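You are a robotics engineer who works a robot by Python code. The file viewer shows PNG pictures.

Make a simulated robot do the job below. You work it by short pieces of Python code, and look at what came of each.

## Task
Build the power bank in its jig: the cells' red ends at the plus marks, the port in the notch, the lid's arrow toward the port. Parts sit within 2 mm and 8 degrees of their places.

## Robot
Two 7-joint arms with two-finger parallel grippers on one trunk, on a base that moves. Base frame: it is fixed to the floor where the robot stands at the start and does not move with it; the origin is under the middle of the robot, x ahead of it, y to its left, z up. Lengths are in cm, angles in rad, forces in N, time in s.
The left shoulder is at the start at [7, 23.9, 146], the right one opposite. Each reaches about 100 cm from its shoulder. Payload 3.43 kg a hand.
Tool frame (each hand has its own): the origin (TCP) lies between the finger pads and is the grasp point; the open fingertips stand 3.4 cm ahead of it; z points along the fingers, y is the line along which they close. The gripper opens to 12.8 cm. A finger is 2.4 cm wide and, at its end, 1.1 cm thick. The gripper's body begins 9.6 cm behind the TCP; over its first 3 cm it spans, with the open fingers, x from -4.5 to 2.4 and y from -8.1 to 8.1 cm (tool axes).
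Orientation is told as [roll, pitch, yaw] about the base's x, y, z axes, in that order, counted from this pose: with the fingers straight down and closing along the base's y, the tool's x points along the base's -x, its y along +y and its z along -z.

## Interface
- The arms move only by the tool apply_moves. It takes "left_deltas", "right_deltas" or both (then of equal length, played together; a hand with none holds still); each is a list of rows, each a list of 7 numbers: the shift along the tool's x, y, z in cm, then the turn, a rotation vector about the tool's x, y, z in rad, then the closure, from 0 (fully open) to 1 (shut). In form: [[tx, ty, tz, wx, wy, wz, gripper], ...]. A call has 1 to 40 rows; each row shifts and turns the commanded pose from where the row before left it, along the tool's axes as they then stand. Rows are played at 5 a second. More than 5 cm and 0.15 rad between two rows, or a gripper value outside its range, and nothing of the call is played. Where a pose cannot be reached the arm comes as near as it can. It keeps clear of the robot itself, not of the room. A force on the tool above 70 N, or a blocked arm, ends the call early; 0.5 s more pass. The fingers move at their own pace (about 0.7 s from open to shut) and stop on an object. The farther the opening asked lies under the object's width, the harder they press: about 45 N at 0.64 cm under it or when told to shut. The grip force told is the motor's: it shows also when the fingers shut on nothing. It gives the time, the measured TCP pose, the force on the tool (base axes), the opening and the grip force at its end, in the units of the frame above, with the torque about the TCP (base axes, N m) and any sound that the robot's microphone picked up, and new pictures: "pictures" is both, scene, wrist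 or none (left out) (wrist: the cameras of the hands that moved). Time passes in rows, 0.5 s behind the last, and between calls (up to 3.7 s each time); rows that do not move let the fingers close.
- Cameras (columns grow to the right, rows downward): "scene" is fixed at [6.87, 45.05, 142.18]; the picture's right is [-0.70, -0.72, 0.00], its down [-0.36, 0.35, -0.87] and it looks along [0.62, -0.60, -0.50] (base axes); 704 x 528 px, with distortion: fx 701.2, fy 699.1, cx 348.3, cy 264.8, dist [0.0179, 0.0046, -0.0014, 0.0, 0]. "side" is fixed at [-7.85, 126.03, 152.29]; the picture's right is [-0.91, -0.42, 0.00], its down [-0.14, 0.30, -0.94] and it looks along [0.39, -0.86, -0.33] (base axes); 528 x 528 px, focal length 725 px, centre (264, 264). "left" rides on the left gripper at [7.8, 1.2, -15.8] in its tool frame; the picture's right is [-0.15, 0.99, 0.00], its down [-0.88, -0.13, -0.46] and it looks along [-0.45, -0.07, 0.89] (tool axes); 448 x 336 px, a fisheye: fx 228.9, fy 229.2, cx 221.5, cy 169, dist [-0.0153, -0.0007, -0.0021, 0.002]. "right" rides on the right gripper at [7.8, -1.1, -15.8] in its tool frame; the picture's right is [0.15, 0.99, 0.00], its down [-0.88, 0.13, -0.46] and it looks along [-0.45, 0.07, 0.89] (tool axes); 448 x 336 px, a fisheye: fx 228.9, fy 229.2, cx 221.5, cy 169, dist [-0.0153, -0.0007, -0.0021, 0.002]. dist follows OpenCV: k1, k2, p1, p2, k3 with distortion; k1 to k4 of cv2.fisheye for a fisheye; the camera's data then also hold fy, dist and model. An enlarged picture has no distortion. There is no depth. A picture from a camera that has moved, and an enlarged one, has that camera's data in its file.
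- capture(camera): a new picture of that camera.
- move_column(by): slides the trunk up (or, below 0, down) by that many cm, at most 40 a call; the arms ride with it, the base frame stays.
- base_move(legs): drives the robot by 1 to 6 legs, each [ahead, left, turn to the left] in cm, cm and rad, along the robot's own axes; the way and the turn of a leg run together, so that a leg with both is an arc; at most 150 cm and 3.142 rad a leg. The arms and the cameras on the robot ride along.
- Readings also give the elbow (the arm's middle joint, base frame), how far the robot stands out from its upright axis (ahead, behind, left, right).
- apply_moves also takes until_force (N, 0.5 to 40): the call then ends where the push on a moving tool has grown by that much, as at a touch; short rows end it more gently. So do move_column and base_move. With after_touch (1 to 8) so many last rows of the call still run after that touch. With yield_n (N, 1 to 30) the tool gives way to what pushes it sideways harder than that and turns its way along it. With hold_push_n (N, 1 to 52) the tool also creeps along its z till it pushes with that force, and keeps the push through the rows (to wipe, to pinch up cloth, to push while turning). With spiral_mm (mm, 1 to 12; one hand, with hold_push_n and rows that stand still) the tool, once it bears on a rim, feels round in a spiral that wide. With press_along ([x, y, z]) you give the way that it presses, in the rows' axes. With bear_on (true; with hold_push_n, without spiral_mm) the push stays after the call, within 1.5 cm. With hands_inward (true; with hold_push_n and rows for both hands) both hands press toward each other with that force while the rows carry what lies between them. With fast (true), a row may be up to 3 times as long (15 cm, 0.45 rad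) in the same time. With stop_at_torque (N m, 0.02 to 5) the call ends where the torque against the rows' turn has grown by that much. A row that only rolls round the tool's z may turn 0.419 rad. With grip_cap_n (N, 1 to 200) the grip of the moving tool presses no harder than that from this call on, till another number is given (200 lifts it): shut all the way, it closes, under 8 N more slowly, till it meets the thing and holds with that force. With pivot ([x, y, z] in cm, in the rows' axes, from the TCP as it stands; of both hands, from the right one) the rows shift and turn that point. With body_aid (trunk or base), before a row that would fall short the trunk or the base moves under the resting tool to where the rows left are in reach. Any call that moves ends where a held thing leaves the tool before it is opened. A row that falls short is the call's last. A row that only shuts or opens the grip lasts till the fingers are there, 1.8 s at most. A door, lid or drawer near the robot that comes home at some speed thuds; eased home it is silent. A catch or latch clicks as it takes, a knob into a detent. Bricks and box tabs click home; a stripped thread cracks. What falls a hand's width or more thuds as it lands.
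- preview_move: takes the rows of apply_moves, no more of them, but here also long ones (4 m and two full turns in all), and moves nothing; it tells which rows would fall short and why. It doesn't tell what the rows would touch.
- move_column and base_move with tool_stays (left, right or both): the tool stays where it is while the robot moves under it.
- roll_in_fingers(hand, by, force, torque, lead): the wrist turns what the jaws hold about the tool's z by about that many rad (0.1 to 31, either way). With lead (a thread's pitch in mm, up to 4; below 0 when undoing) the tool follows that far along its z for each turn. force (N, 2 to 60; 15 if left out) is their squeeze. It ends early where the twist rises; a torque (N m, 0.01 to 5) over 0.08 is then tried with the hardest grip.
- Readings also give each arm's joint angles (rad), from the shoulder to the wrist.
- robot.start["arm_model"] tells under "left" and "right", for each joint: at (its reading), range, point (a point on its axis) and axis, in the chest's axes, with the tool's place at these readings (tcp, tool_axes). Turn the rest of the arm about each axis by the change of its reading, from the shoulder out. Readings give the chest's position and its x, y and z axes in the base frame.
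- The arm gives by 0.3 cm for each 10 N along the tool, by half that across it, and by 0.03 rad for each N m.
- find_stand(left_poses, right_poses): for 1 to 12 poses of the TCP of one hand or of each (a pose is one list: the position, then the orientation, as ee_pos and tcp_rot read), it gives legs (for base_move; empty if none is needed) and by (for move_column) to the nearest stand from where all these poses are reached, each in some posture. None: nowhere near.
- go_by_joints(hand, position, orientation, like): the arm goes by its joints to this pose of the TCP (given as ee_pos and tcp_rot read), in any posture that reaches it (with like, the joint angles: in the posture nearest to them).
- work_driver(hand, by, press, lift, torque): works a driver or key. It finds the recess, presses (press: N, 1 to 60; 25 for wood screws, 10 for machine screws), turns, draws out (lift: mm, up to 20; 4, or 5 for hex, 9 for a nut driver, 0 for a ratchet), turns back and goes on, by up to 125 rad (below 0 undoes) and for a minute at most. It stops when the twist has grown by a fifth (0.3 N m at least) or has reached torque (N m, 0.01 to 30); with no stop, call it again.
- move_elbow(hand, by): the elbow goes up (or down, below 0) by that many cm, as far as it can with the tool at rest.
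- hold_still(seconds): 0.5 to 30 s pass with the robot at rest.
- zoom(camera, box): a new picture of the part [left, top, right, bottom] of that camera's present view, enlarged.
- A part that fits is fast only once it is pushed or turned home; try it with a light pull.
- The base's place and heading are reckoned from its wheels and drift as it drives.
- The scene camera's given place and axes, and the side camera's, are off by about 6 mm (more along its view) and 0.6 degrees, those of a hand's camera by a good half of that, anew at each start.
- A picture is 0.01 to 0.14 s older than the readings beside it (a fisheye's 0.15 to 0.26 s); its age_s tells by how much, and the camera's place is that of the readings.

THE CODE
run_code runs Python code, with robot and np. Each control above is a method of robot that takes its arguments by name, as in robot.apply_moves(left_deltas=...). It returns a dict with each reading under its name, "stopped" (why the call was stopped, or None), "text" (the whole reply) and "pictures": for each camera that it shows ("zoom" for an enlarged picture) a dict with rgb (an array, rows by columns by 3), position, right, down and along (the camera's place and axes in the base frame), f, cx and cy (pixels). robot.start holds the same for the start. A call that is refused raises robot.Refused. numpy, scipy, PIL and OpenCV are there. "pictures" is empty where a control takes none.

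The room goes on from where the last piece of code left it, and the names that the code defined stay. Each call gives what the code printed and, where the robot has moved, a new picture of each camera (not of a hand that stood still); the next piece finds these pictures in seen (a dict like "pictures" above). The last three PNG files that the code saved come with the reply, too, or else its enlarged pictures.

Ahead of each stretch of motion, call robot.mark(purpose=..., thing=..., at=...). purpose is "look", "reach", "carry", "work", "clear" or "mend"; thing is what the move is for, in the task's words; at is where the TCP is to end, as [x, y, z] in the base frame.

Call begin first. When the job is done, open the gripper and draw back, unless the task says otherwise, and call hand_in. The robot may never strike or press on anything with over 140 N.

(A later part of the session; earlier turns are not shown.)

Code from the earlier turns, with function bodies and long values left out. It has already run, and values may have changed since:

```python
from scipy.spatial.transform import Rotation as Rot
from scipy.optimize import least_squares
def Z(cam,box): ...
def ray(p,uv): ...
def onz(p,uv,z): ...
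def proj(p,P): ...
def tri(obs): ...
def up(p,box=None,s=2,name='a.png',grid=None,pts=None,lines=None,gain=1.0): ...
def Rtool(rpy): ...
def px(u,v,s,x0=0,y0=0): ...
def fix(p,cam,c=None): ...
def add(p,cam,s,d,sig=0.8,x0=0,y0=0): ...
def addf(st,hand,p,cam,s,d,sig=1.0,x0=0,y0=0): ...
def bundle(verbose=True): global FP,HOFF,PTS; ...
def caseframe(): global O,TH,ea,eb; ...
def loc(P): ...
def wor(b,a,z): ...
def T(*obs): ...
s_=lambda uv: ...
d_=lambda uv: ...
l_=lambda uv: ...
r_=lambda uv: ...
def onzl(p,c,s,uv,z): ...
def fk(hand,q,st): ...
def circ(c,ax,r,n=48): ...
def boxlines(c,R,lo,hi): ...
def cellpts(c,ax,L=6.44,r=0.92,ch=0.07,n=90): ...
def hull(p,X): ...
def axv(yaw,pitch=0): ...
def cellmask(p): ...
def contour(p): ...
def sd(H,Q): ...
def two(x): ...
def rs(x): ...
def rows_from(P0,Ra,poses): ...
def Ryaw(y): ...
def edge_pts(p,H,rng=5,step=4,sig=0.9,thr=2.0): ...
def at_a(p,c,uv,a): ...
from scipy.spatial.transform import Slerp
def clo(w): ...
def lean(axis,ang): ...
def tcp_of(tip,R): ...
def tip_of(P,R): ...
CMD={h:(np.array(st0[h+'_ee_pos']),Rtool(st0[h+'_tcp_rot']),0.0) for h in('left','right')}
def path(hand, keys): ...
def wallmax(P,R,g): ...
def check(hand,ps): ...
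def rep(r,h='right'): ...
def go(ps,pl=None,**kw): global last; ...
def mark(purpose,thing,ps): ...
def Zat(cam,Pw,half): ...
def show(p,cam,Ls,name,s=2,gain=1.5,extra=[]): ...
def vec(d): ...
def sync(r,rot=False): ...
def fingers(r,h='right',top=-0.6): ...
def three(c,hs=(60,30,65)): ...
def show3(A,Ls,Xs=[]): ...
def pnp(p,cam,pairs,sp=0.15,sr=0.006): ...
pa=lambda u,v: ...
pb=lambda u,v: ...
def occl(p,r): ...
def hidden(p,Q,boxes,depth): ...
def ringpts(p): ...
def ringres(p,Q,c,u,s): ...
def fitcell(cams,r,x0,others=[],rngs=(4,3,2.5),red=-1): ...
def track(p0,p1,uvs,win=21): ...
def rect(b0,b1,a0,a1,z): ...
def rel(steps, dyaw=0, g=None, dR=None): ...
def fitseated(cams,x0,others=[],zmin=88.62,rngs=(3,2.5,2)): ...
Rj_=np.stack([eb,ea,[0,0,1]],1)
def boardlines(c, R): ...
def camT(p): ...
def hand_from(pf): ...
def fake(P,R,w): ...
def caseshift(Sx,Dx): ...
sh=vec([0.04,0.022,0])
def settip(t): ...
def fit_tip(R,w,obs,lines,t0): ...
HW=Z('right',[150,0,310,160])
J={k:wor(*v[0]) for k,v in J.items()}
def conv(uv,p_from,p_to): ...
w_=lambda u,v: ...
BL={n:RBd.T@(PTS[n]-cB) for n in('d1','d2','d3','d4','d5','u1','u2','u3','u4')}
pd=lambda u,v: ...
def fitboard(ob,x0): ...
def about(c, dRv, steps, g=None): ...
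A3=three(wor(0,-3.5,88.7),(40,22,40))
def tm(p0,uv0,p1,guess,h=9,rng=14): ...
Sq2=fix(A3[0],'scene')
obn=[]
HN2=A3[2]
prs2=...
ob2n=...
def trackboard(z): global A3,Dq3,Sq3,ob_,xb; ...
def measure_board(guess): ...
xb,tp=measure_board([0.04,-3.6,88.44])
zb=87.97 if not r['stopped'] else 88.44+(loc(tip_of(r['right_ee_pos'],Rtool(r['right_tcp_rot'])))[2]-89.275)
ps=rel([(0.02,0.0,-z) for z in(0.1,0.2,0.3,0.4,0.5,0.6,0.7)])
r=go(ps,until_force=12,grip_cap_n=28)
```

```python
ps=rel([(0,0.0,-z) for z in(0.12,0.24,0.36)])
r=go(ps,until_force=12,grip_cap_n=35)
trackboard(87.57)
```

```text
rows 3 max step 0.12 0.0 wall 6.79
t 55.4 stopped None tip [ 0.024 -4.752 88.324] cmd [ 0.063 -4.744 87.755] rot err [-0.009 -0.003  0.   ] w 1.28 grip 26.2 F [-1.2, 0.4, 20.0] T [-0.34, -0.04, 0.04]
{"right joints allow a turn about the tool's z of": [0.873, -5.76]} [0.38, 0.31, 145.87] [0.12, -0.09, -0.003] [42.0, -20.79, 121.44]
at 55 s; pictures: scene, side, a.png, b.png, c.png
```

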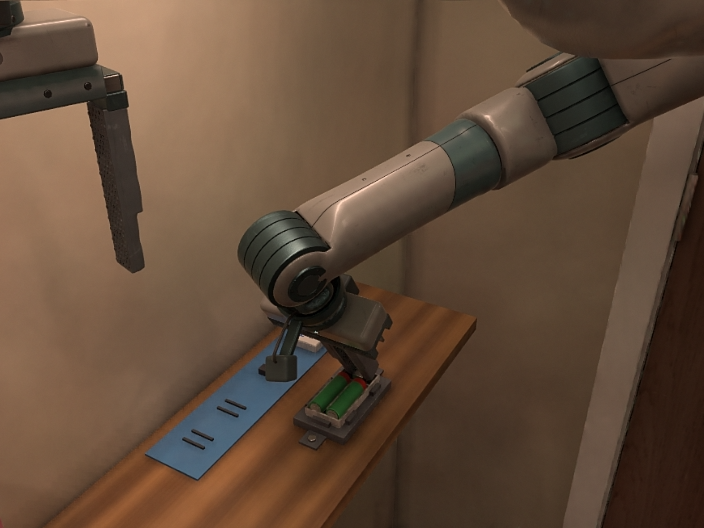

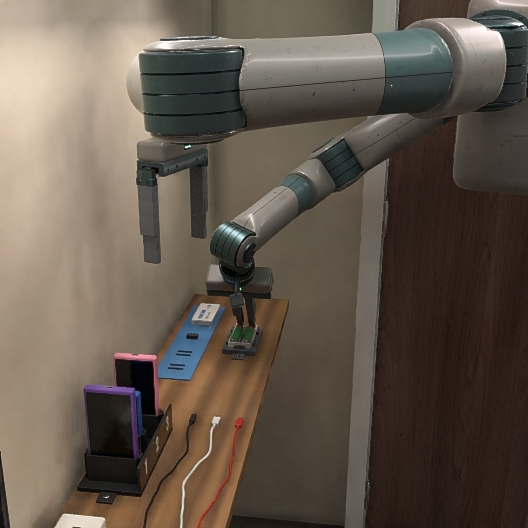

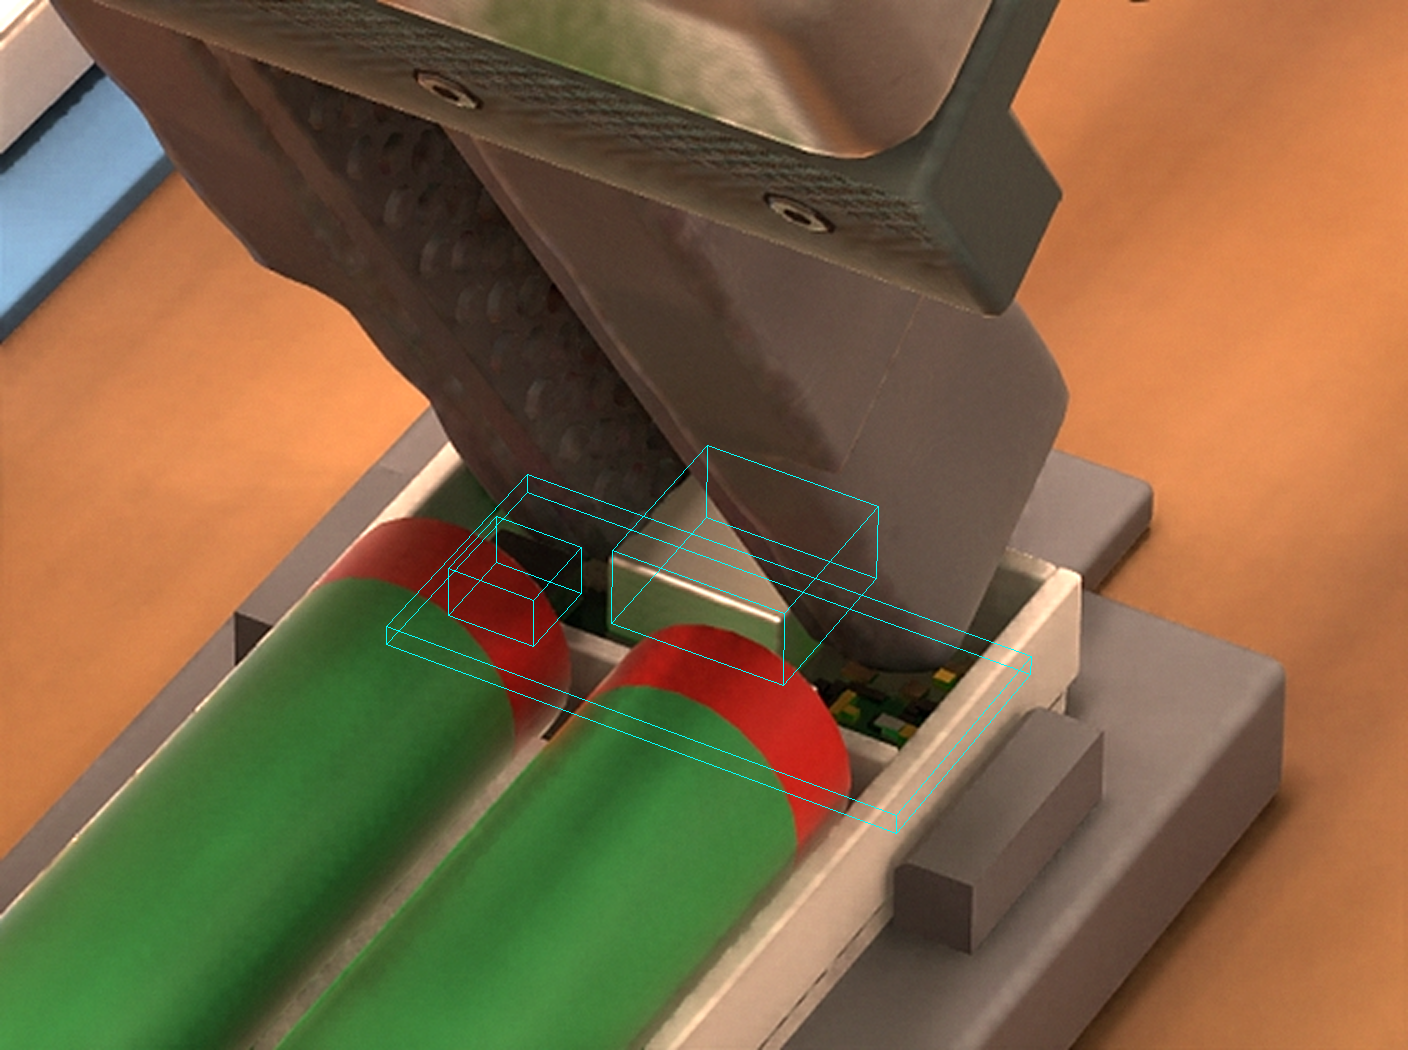

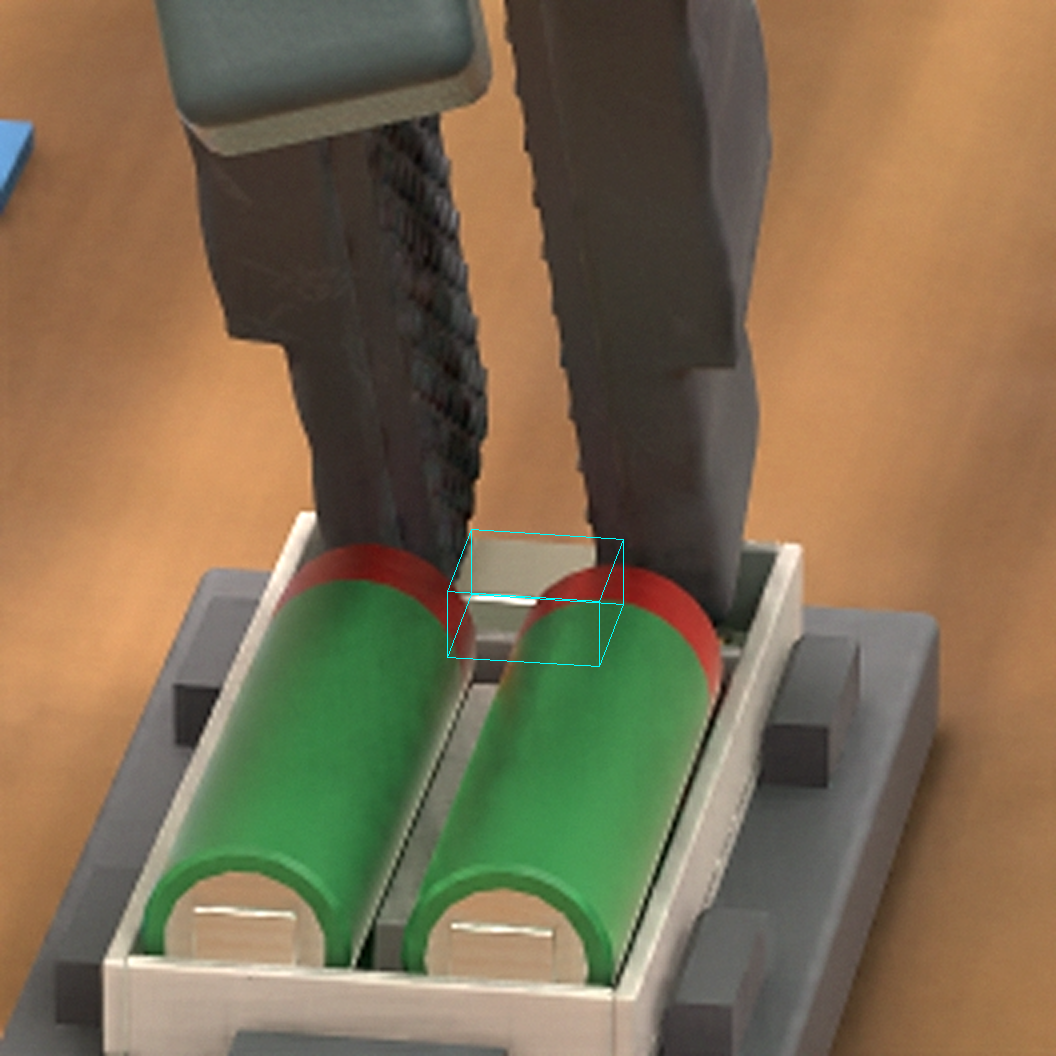

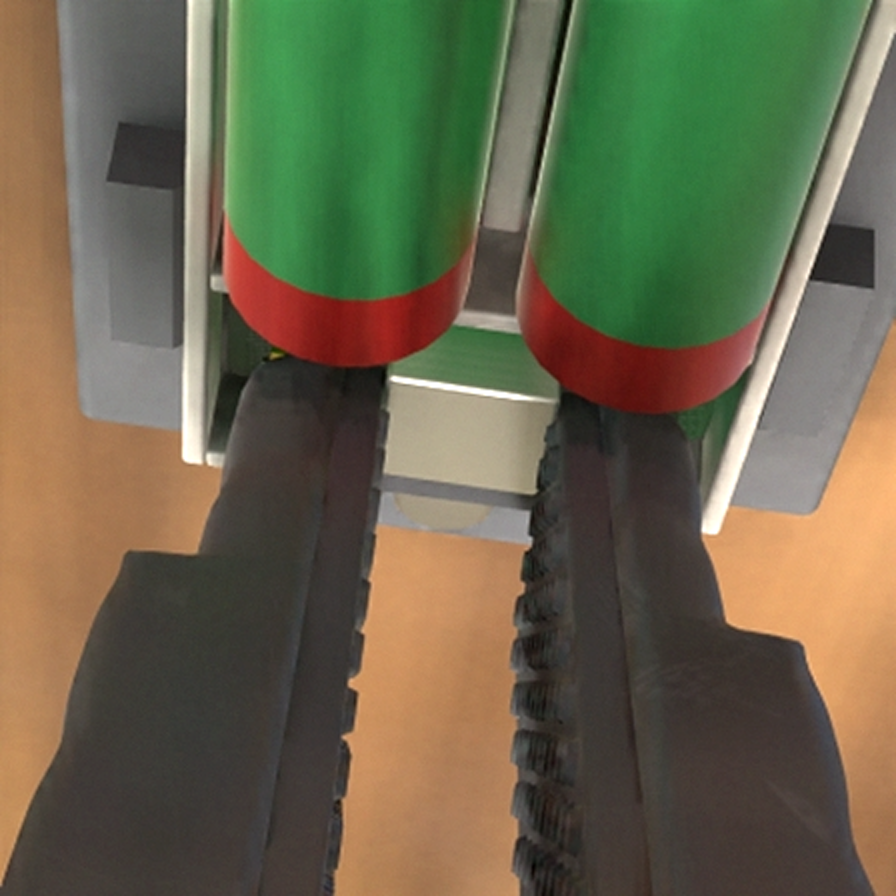

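```python
ps=rel([(0,0,0.35),(0,0,0.62)])+rel([(0,0,0.64),(0,0,0.68)],g=clo(1.72))+rel([(0,0.0,1.1),(0,0.0,2.1)],g=clo(1.72))
mark('clear','board with the port',ps);r=go(ps,grip_cap_n=35)
tipLid=wor(10.425,-11.336,86.85)
Rmid=Slerp([0,1],Rot.from_matrix([CMD['right'][1],Ryaw(0)]))
ps=path('right',[(8,wor(4.5,-8.0,92.0),Rmid(0.5).as_matrix(),clo(6.5)),(14,wor(9.3,-11.0,90.6),Rmid(0.93).as_matrix(),clo(10.8)),(18,tipLid+[0,0,1.4],Ryaw(0),clo(10.8))]);ps+=[ps[-1]]
mark('reach','lid',ps);r=go(ps)
A3=three(wor(10.4,-11.3,88),(60,32,85))
Sj2=Z('scene',[288,355,400,439]);Dj2=Z('side',[215,310,270,365]);caseshift(Sj2,Dj2)
LID=boxlines(wor(10.425,-11.336,86.52),Rj_,[-2.29,-4.8,0],[2.29,4.8,1.17])
show3(A3,fingers(r)+LID)
Sk=Zat('scene',wor(0,-3.5,88.7),40);show(Sk,'scene',boardlines(wor(0.04,-3.53,87.57),lean([0,0,1],-np.pi/2)@Rj_)[12:24],'b.png',gain=1.6)
```

```text
rows 6 max step 1.0 0.0 wall 6.79
t 57.1 stopped None tip [ 0.01  -4.846 89.783] cmd [ 0.063 -4.744 89.855] rot err [-0.003 -0.001  0.001] w 1.67 grip 0.0 F [0.0, 0.9, -0.7] T [-0.03, 0.0, -0.01]
{"right joints allow a turn about the tool's z of": [0.524, -5.934]} [0.58, 0.29, 146.01] [0.12, -0.09, -0.003] [42.45, -21.24, 121.64]
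rows 19 max step 1.29 0.142 wall 15.12
t 61.4 stopped None tip [ 10.371 -11.348  88.28 ] cmd [ 10.425 -11.336  88.25 ] rot err [ 0.     0.003 -0.004] w 10.88 grip 0.1 F [-0.4, -0.1, -0.4] T [-0.01, -0.03, 0.01]
{"right joints allow a turn about the tool's z of": [2.443, -3.491]} [0.56, 0.26, 145.95] [0.12, -0.09, -0.003] [45.55, -30.35, 128.23]
A [-0.024 -0.042  0.   ] [-0.024 -0.045  0.   ]
B [-0.024 -0.025  0.   ] [-0.027 -0.028  0.   ]
C [ 0.007 -0.027  0.   ] [ 0.013 -0.026  0.   ]
D [ 0.005 -0.037  0.   ] [ 0.006 -0.022  0.   ]
at 61 s; pictures: scene, right, side, a.png, c.png, b.png
```

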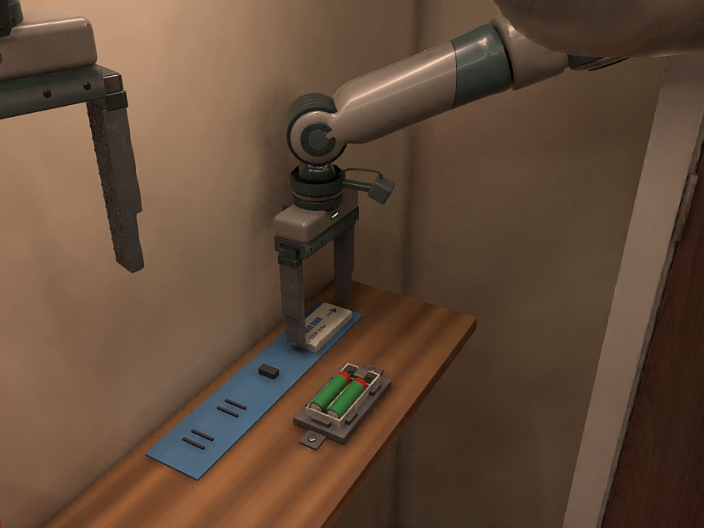

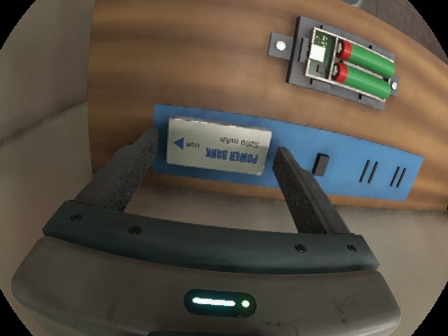

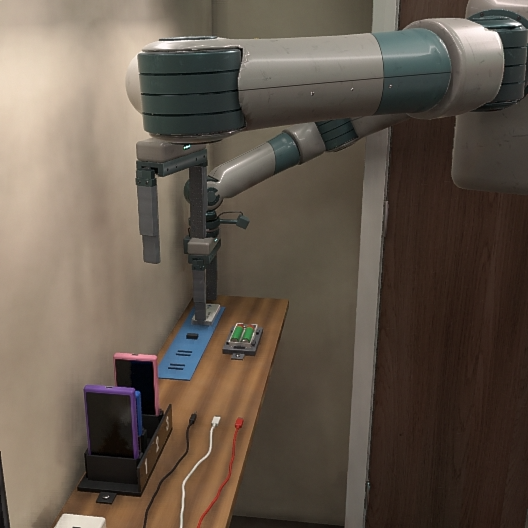

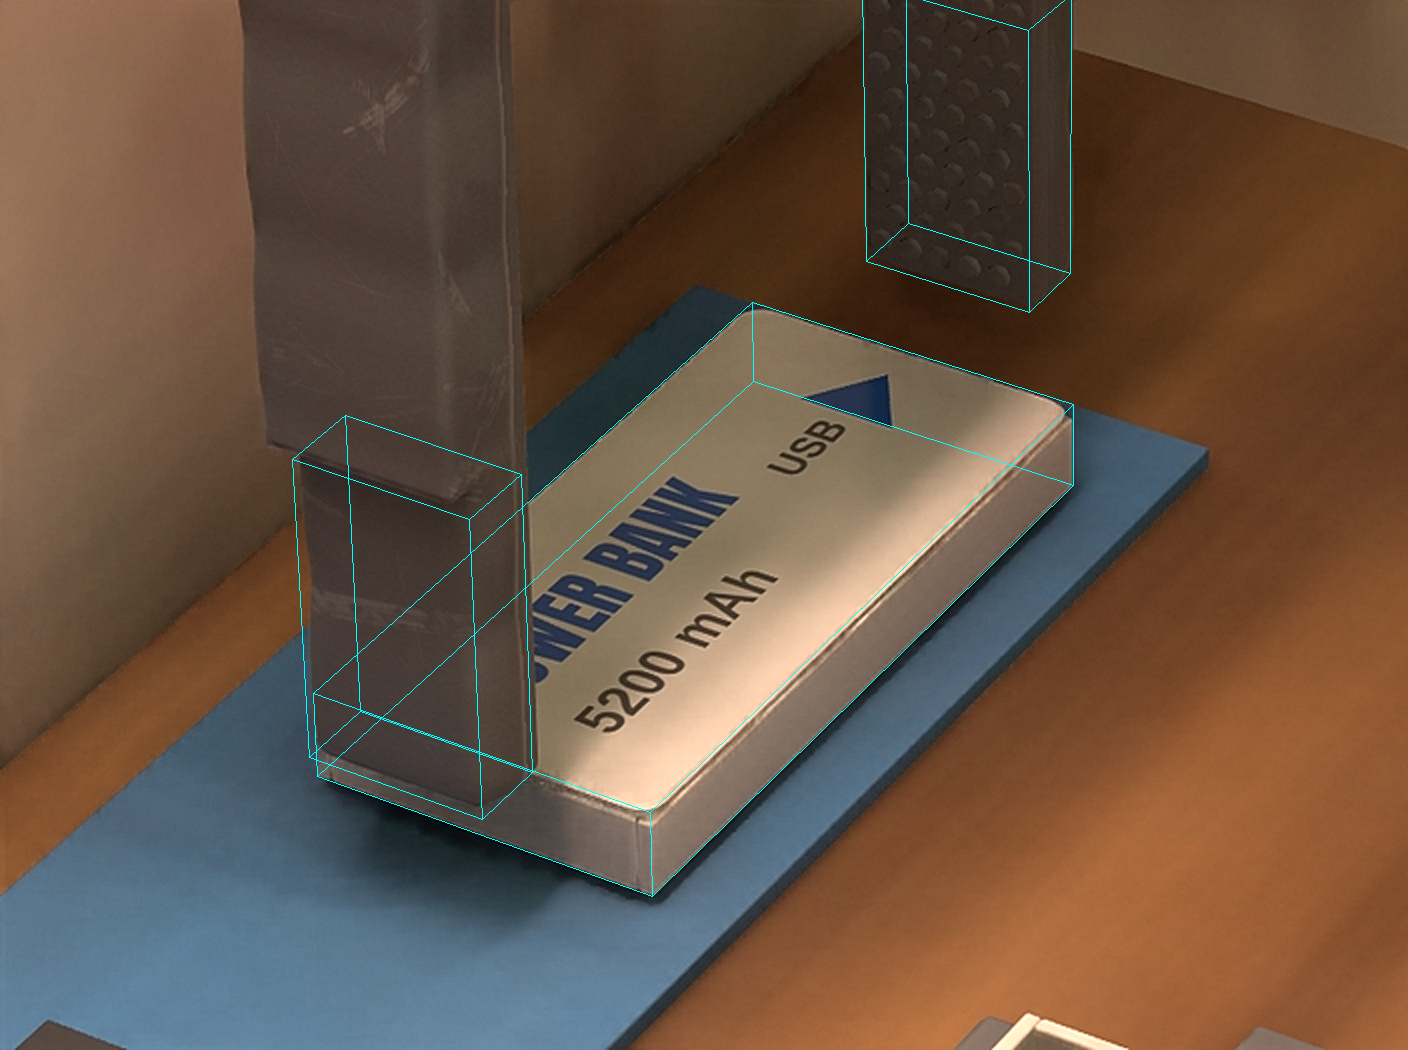

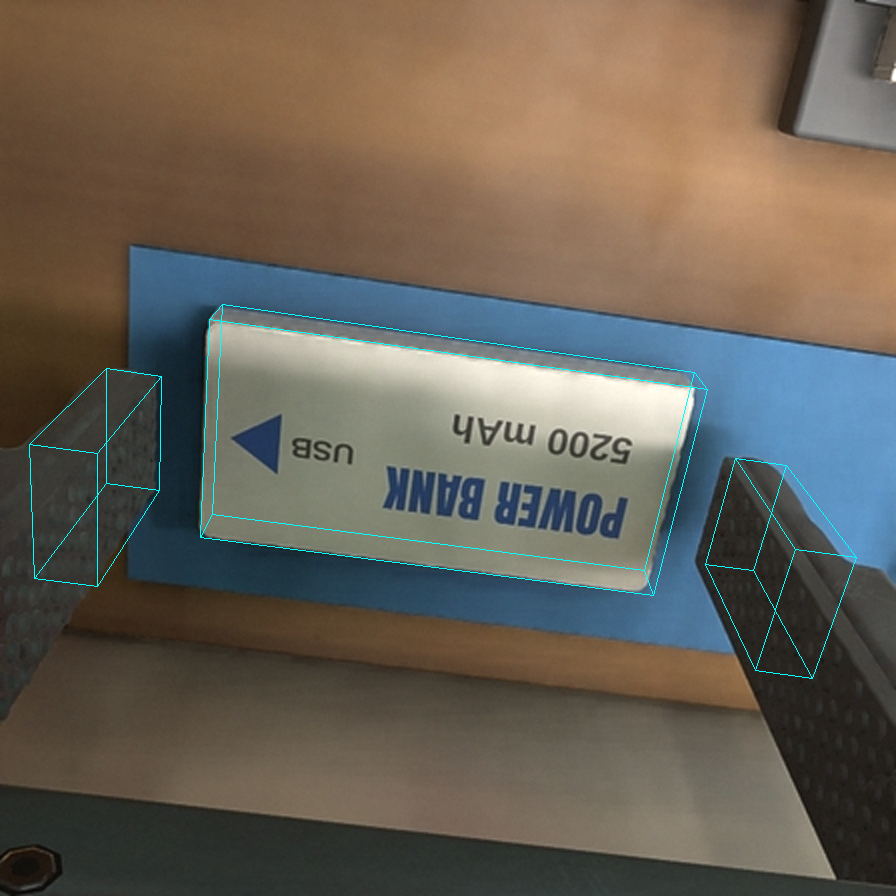

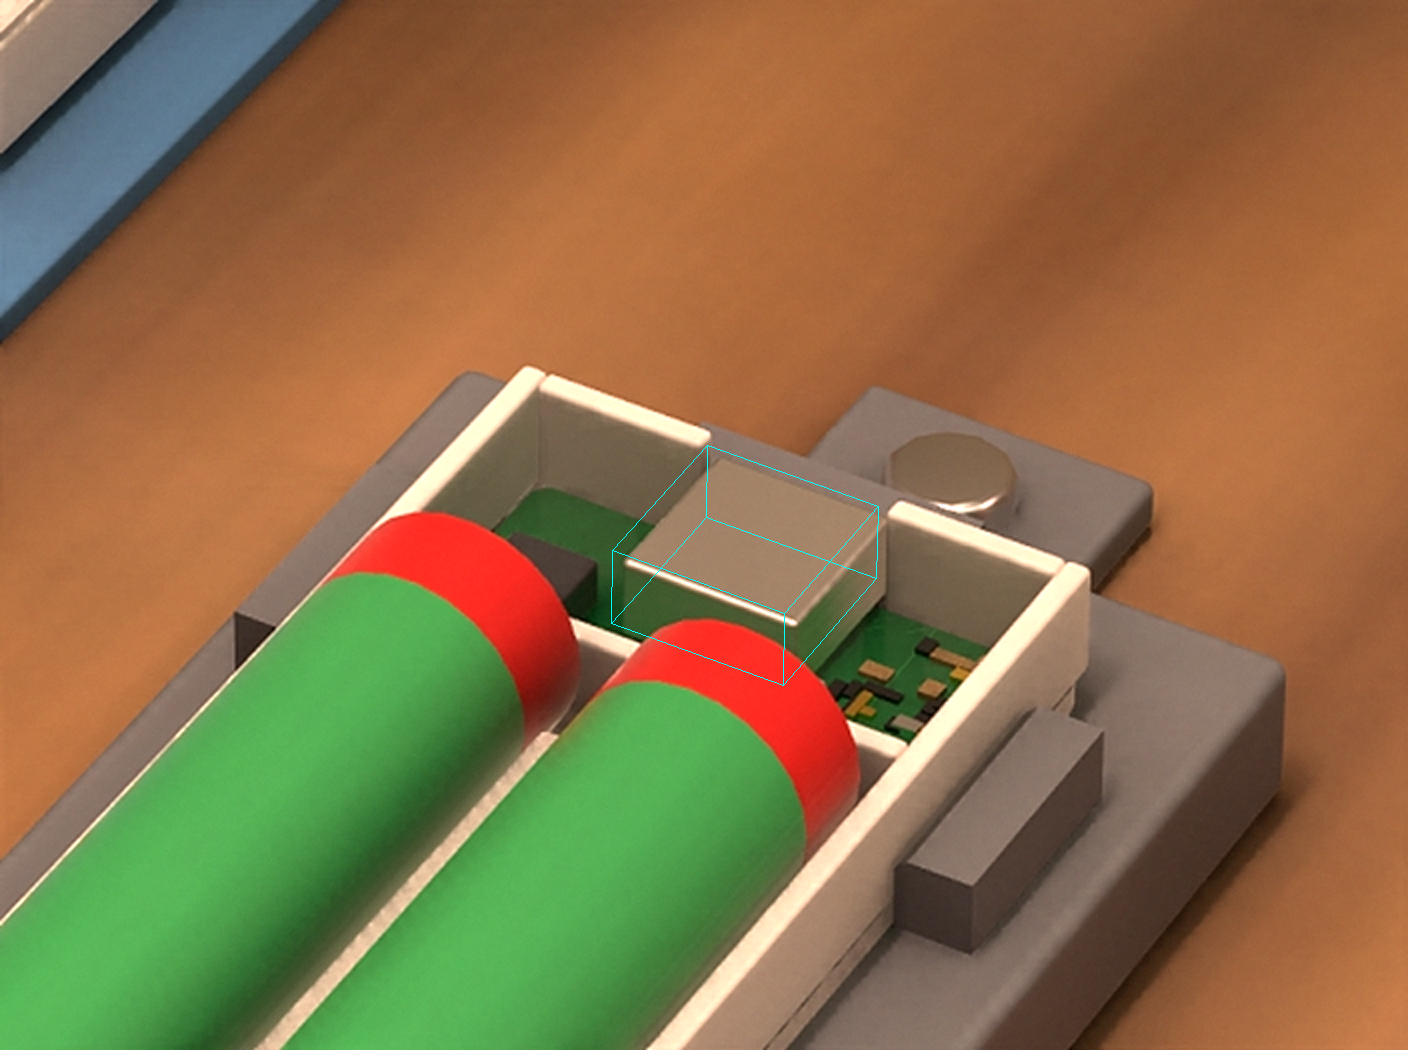

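```python
Hk=Zat('right',wor(0,-1.5,88),42);Hk2=Zat('right',wor(0,-3.5,88),24);Dk=Zat('side',wor(0,-3.5,88.7),22)
up(Hk,s=2,name='a.png',gain=1.4);up(Hk2,s=2,name='b.png',gain=1.3);up(Dk,s=2,name='c.png',gain=1.4)
```

```text
at 61 s; pictures: a.png, b.png, c.png
```

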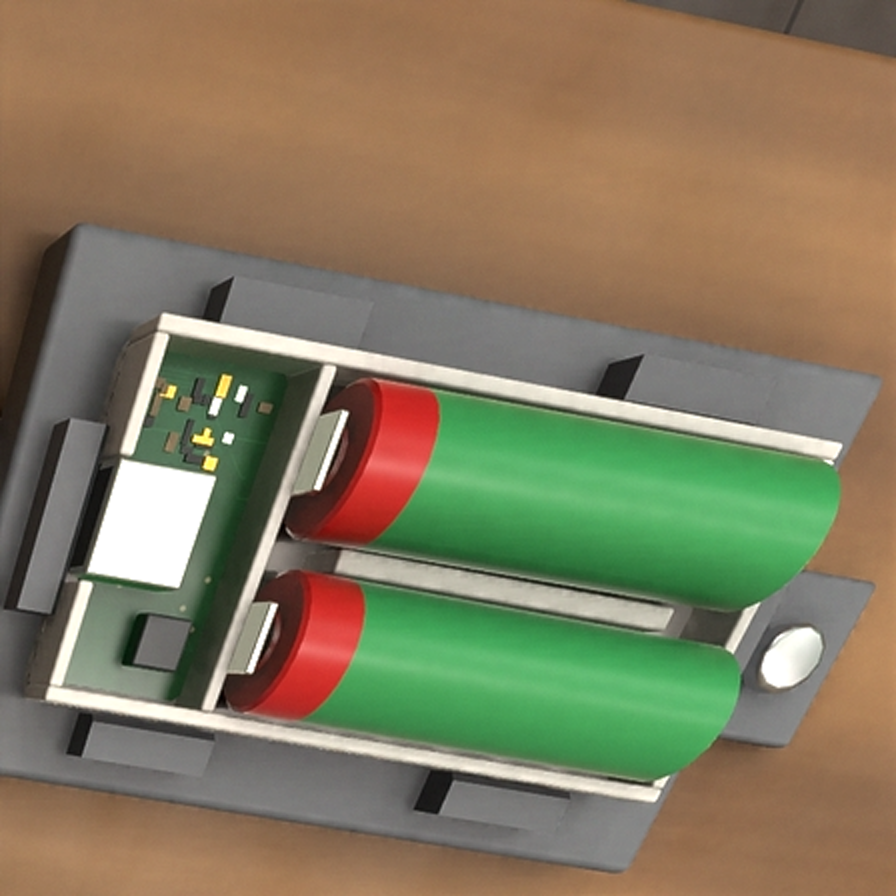

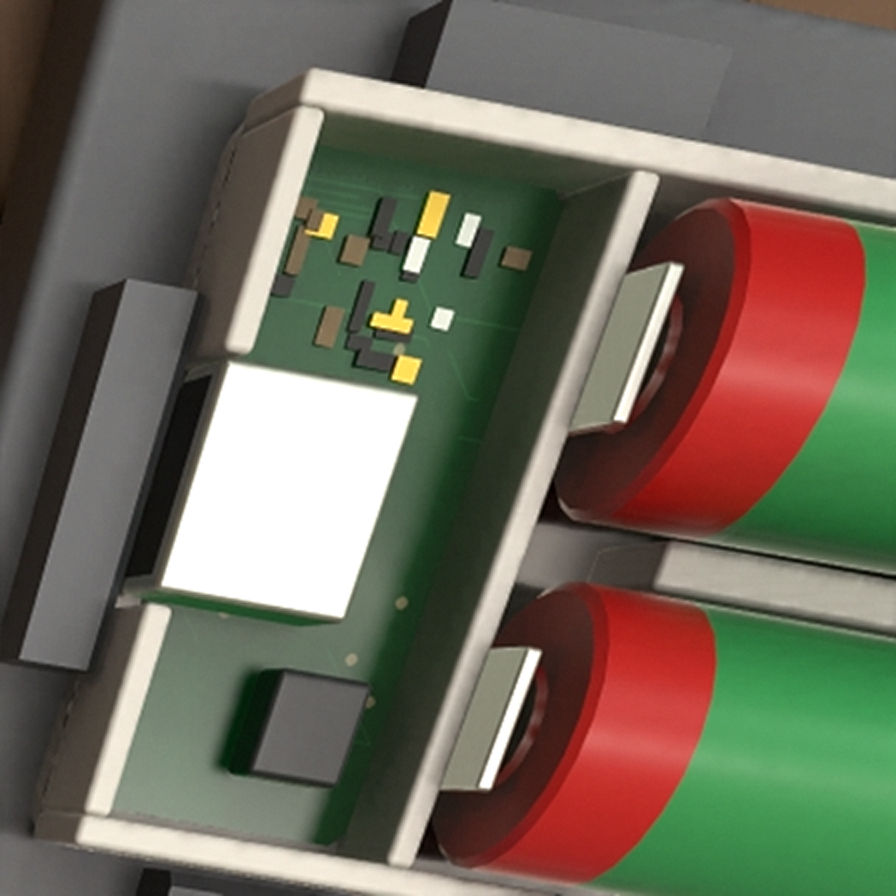

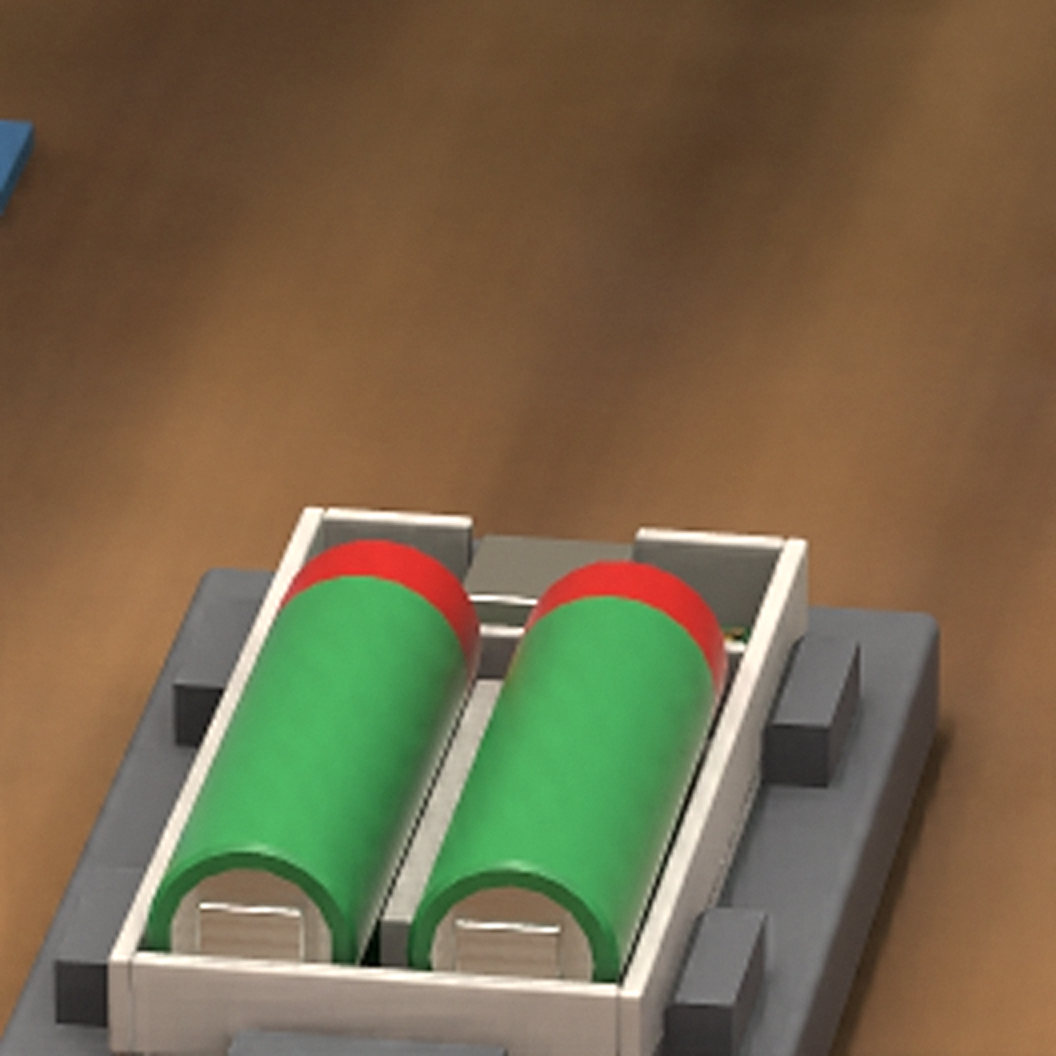

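```python
sh=vec([-0.009,-0.03,0]);settip([10.38,-11.44,88.30])
ps=path('right',[(4,wor(10.425,-11.336,86.87),Ryaw(0),clo(10.3))]);ps+=[(ps[-1][0],ps[-1][1],clo(8.6))]
mark('reach','lid',ps);r=go(ps,grip_cap_n=35)
L3=three(wor(10.4,-11.3,87.5),(60,32,85))
if 9.2<r['right_gripper_width']<9.8 and r['right_grip_force']>15:
    g=CMD['right'][2]
    ps=path('right',[(4,wor(9.8,-10.8,90.2),Ryaw(0),g),(10,wor(3.0,-3.3,91.6),Ryaw(0),g),(14,wor(0.15,-0.2,90.7),Ryaw(-0.003),g),(16,wor(-0.01,-0.03,90.05),Ryaw(-0.003),g)]);ps+=[ps[-1]]
    mark('carry','lid',ps);r=go(ps)
    A3=three(wor(0,0,89.3),(62,31,85));show3(A3,[])
    up(A3[2],s=3,name='c.png',gain=1.5)
else: show3(L3,[])
```

```text
rows 5 max step 0.36 0.0 wall 15.12
t 63.2 stopped None tip [ 10.481 -11.327  86.75 ] cmd [ 10.425 -11.336  86.87 ] rot err [-0.002  0.     0.   ] w 9.51 grip 30.0 F [0.5, 0.3, 1.2] T [0.01, -0.04, -0.01]
{"right joints allow a turn about the tool's z of": [2.443, -3.491]} [0.55, 0.25, 145.95] [0.12, -0.09, -0.003] [45.29, -29.66, 127.41]
rows 17 max step 2.17 0.001 wall 15.08
t 67.0 stopped None tip [ 0.146  0.005 89.87 ] cmd [-0.01 -0.03 90.05] rot err [-0.003 -0.002  0.003] w 9.51 grip 30.0 F [0.6, -0.4, -0.1] T [-0.01, -0.03, -0.02]
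{"right joints allow a turn about the tool's z of": [2.618, -4.189]} [0.52, 0.27, 145.9] [0.12, -0.09, -0.003] [45.13, -30.47, 127.25]
at 67 s; pictures: scene, right, side, a.png, b.png, c.png
```

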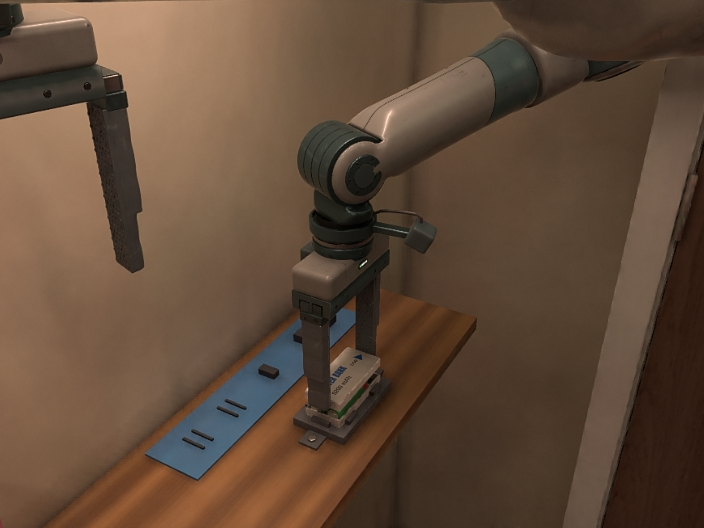

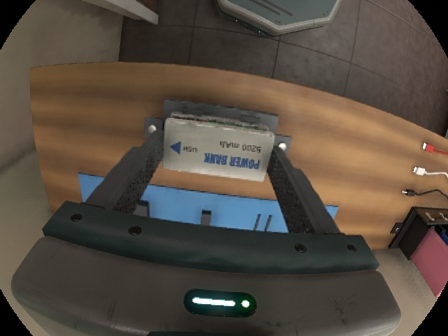

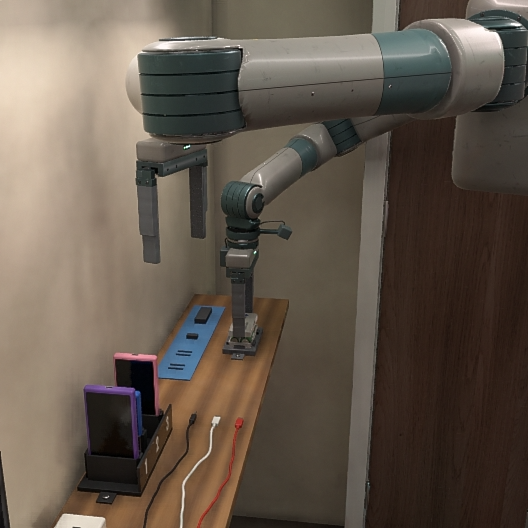

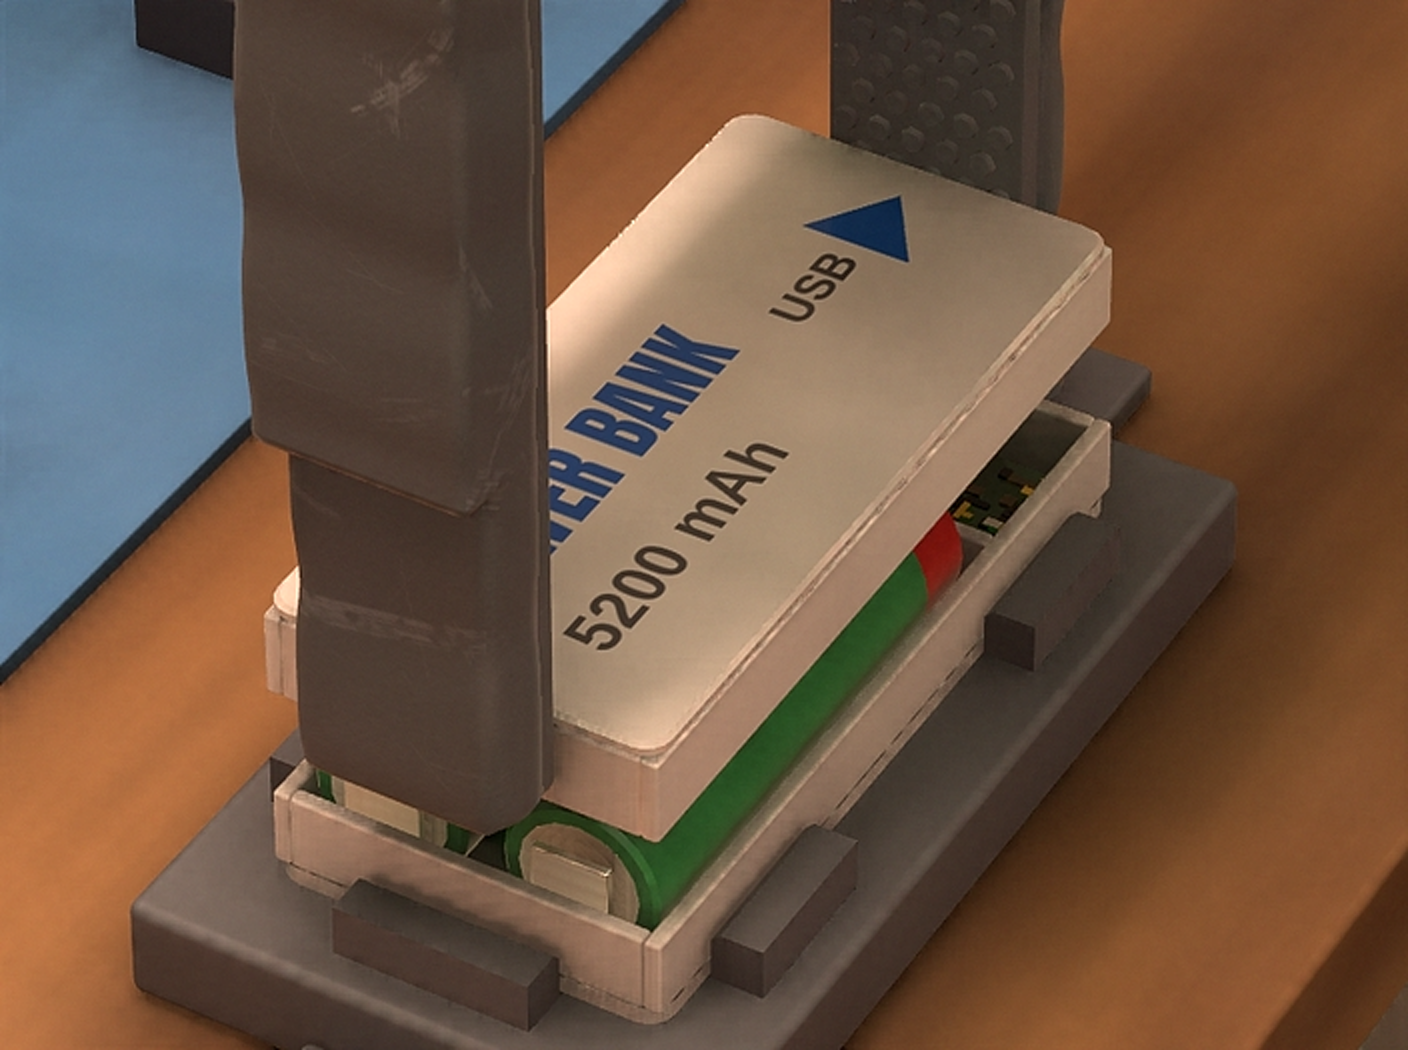

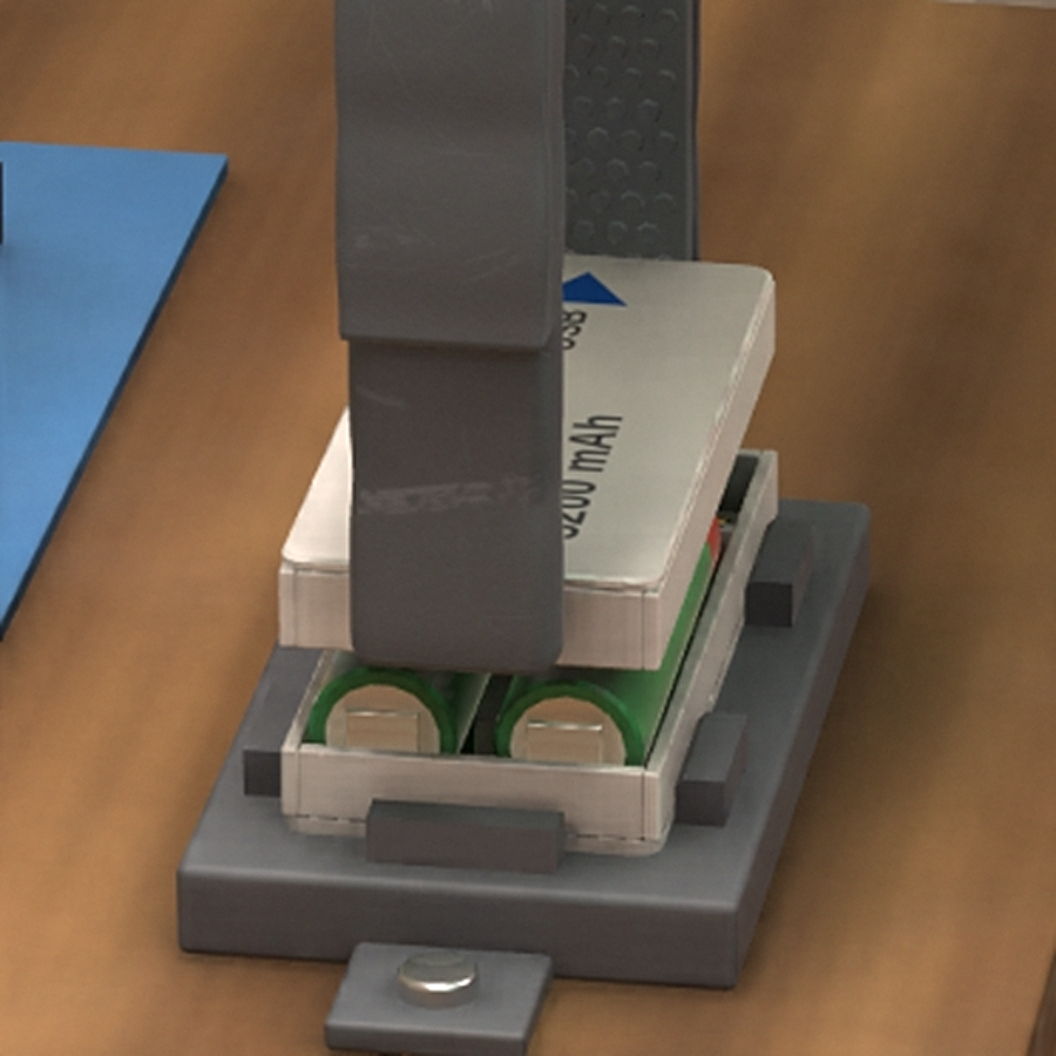

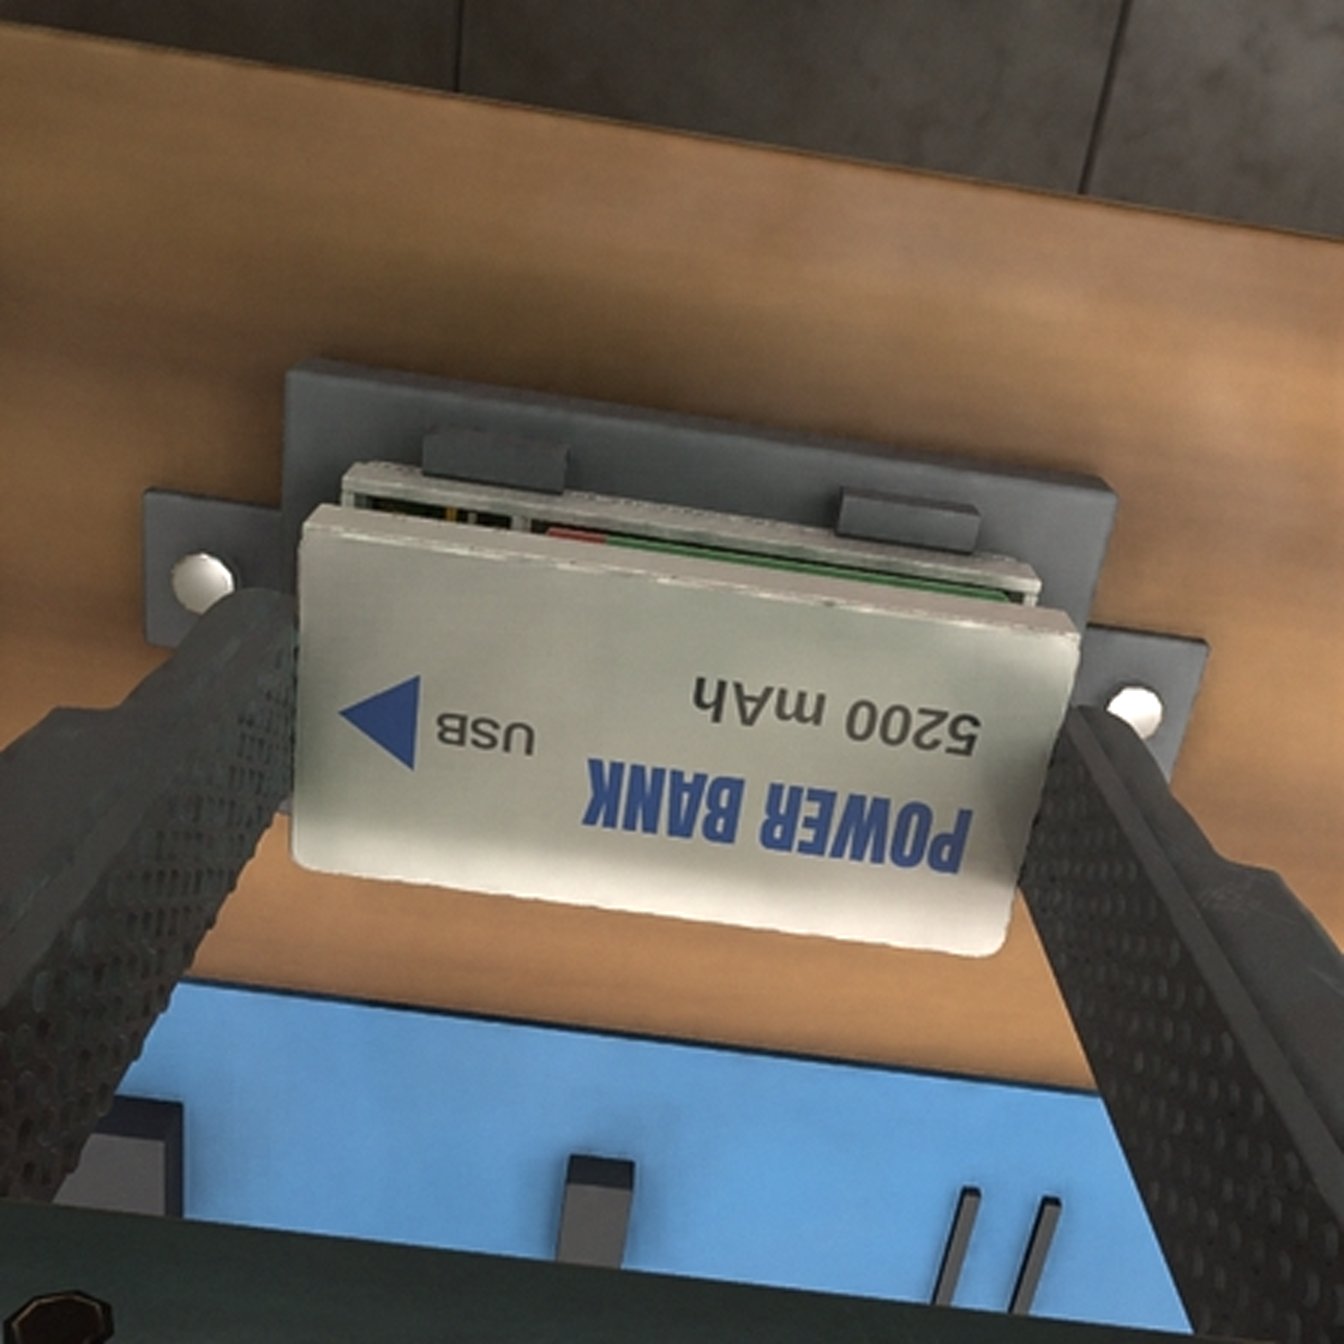

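```python
Sq=fix(A3[0],'scene');Dq=fix(A3[1],'side')
cs={'B':PTS['B']+vec([-0.025,-0.026,0]),'C':PTS['C']+vec([0.01,-0.026,0]),'D':PTS['D']+vec([0.006,-0.035,0])}
Hq=pnp(A3[2],'right',[(cs['B'],px(341,477,3)),(cs['C'],px(1042,580,3)),(PTS['bf'],px(201,584,3)),(PTS['bn'],px(1135,715,3)),(J['n_top'],px(568,457,3))],sp=0.12,sr=0.004)
cLid=wor(10.425,-11.336,86.52)
LL={'B':np.array([-2.285,-4.8,0]),'C':np.array([-2.285,4.8,0]),'D':np.array([2.285,4.8,0])}
for n in('ar0','ar1','ar2'): LL[n]=Rj_.T@(PTS[n]-cLid)
def fitlid(ob,x0):
    f=lambda x:np.concatenate([proj(p,wor(*x[:3])+Rj_@Rot.from_rotvec(x[3:]).as_matrix()@LL[n])[0]-uv for p,n,uv in ob])
    s=least_squares(f,x0);print('fit',s.x.round(4),'rms',np.sqrt(np.mean(s.fun**2)).round(2));return s.x
mk=lambda p,s,d:[(p,n,px(*uv,s)) for n,uv in d.items()]
oc=mk(Sq,2,dict(B=(1111,424),C=(661,939),D=(274,795)))+mk(Dq,2,dict(B=(777,453),C=(661,773),D=(282,750)))+mk(Hq,3,dict(B=(341,477),C=(1042,580)))
ol=mk(Sq,2,dict(B=(1111,321),C=(660,841),D=(269,691),ar0=(901,195),ar1=(803,226),ar2=(909,263)))+mk(Dq,2,dict(B=(774,351),C=(660,671),D=(280,645),ar0=(589,271),ar2=(627,305)))
oh=mk(Hq,3,dict(B=(318,503),C=(1070,612),ar0=(338,713),ar1=(414,771),ar2=(421,674)))
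xc=fitlid(oc,[0,0,88.28,0,0,0]);fitlid(ol,[0,0,89.7,0,0,0]);xl=fitlid(ol+oh,[0,0,89.7,0,0,0]);print(xc-xl)
```

```text
pnp shift [-0.086  0.001  0.135] [-0.001  0.001  0.002] res [-0.1 -0.1  0.2  0.3  0.2  0.5 -0.   0.3 -0.2 -0.9]
fit [-0.002 -0.045 88.256  0.012  0.018 -0.   ] rms 0.65
fit [ 0.003  0.01  89.676  0.003  0.001  0.003] rms 0.43
fit [-0.001  0.013 89.678  0.003  0.002  0.002] rms 0.51
[-0.    -0.059 -1.422  0.009  0.016 -0.003]
at 67 s; pictures: none, as the robot has not moved
```

```python
settip([0.0,0.013,89.97])
zs=[0.2,0.5,0.8,1.0]+list(np.arange(1.15,2.5,0.15))
ps=rel([(-0.005,-0.065,-z) for z in zs],-0.004)
mark('work','lid',rel([(0,-0.05,-1.4)]));r=go(ps,until_force=28,grip_cap_n=45)
A3=three(wor(0,0,88.5),(62,31,85));show3(A3,[]);up(A3[2],s=3,name='c.png',gain=1.5)
```

```text
rows 14 max step 0.3 0.004 wall 4.7
t 70.1 stopped None tip [ 0.037 -0.027 88.62 ] cmd [-0.005 -0.052 87.47 ] rot err [-0.003 -0.003 -0.001] w 9.5 grip 44.2 F [-3.2, -3.3, 25.6] T [-0.02, 0.09, -0.01]
{"right joints allow a turn about the tool's z of": [2.618, -4.189], 'heard': 'snap'} [0.23, 0.26, 145.94] [0.12, -0.09, -0.003] [44.85, -30.12, 126.49]
at 70 s; pictures: scene, right, side, a.png, b.png, c.png
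```

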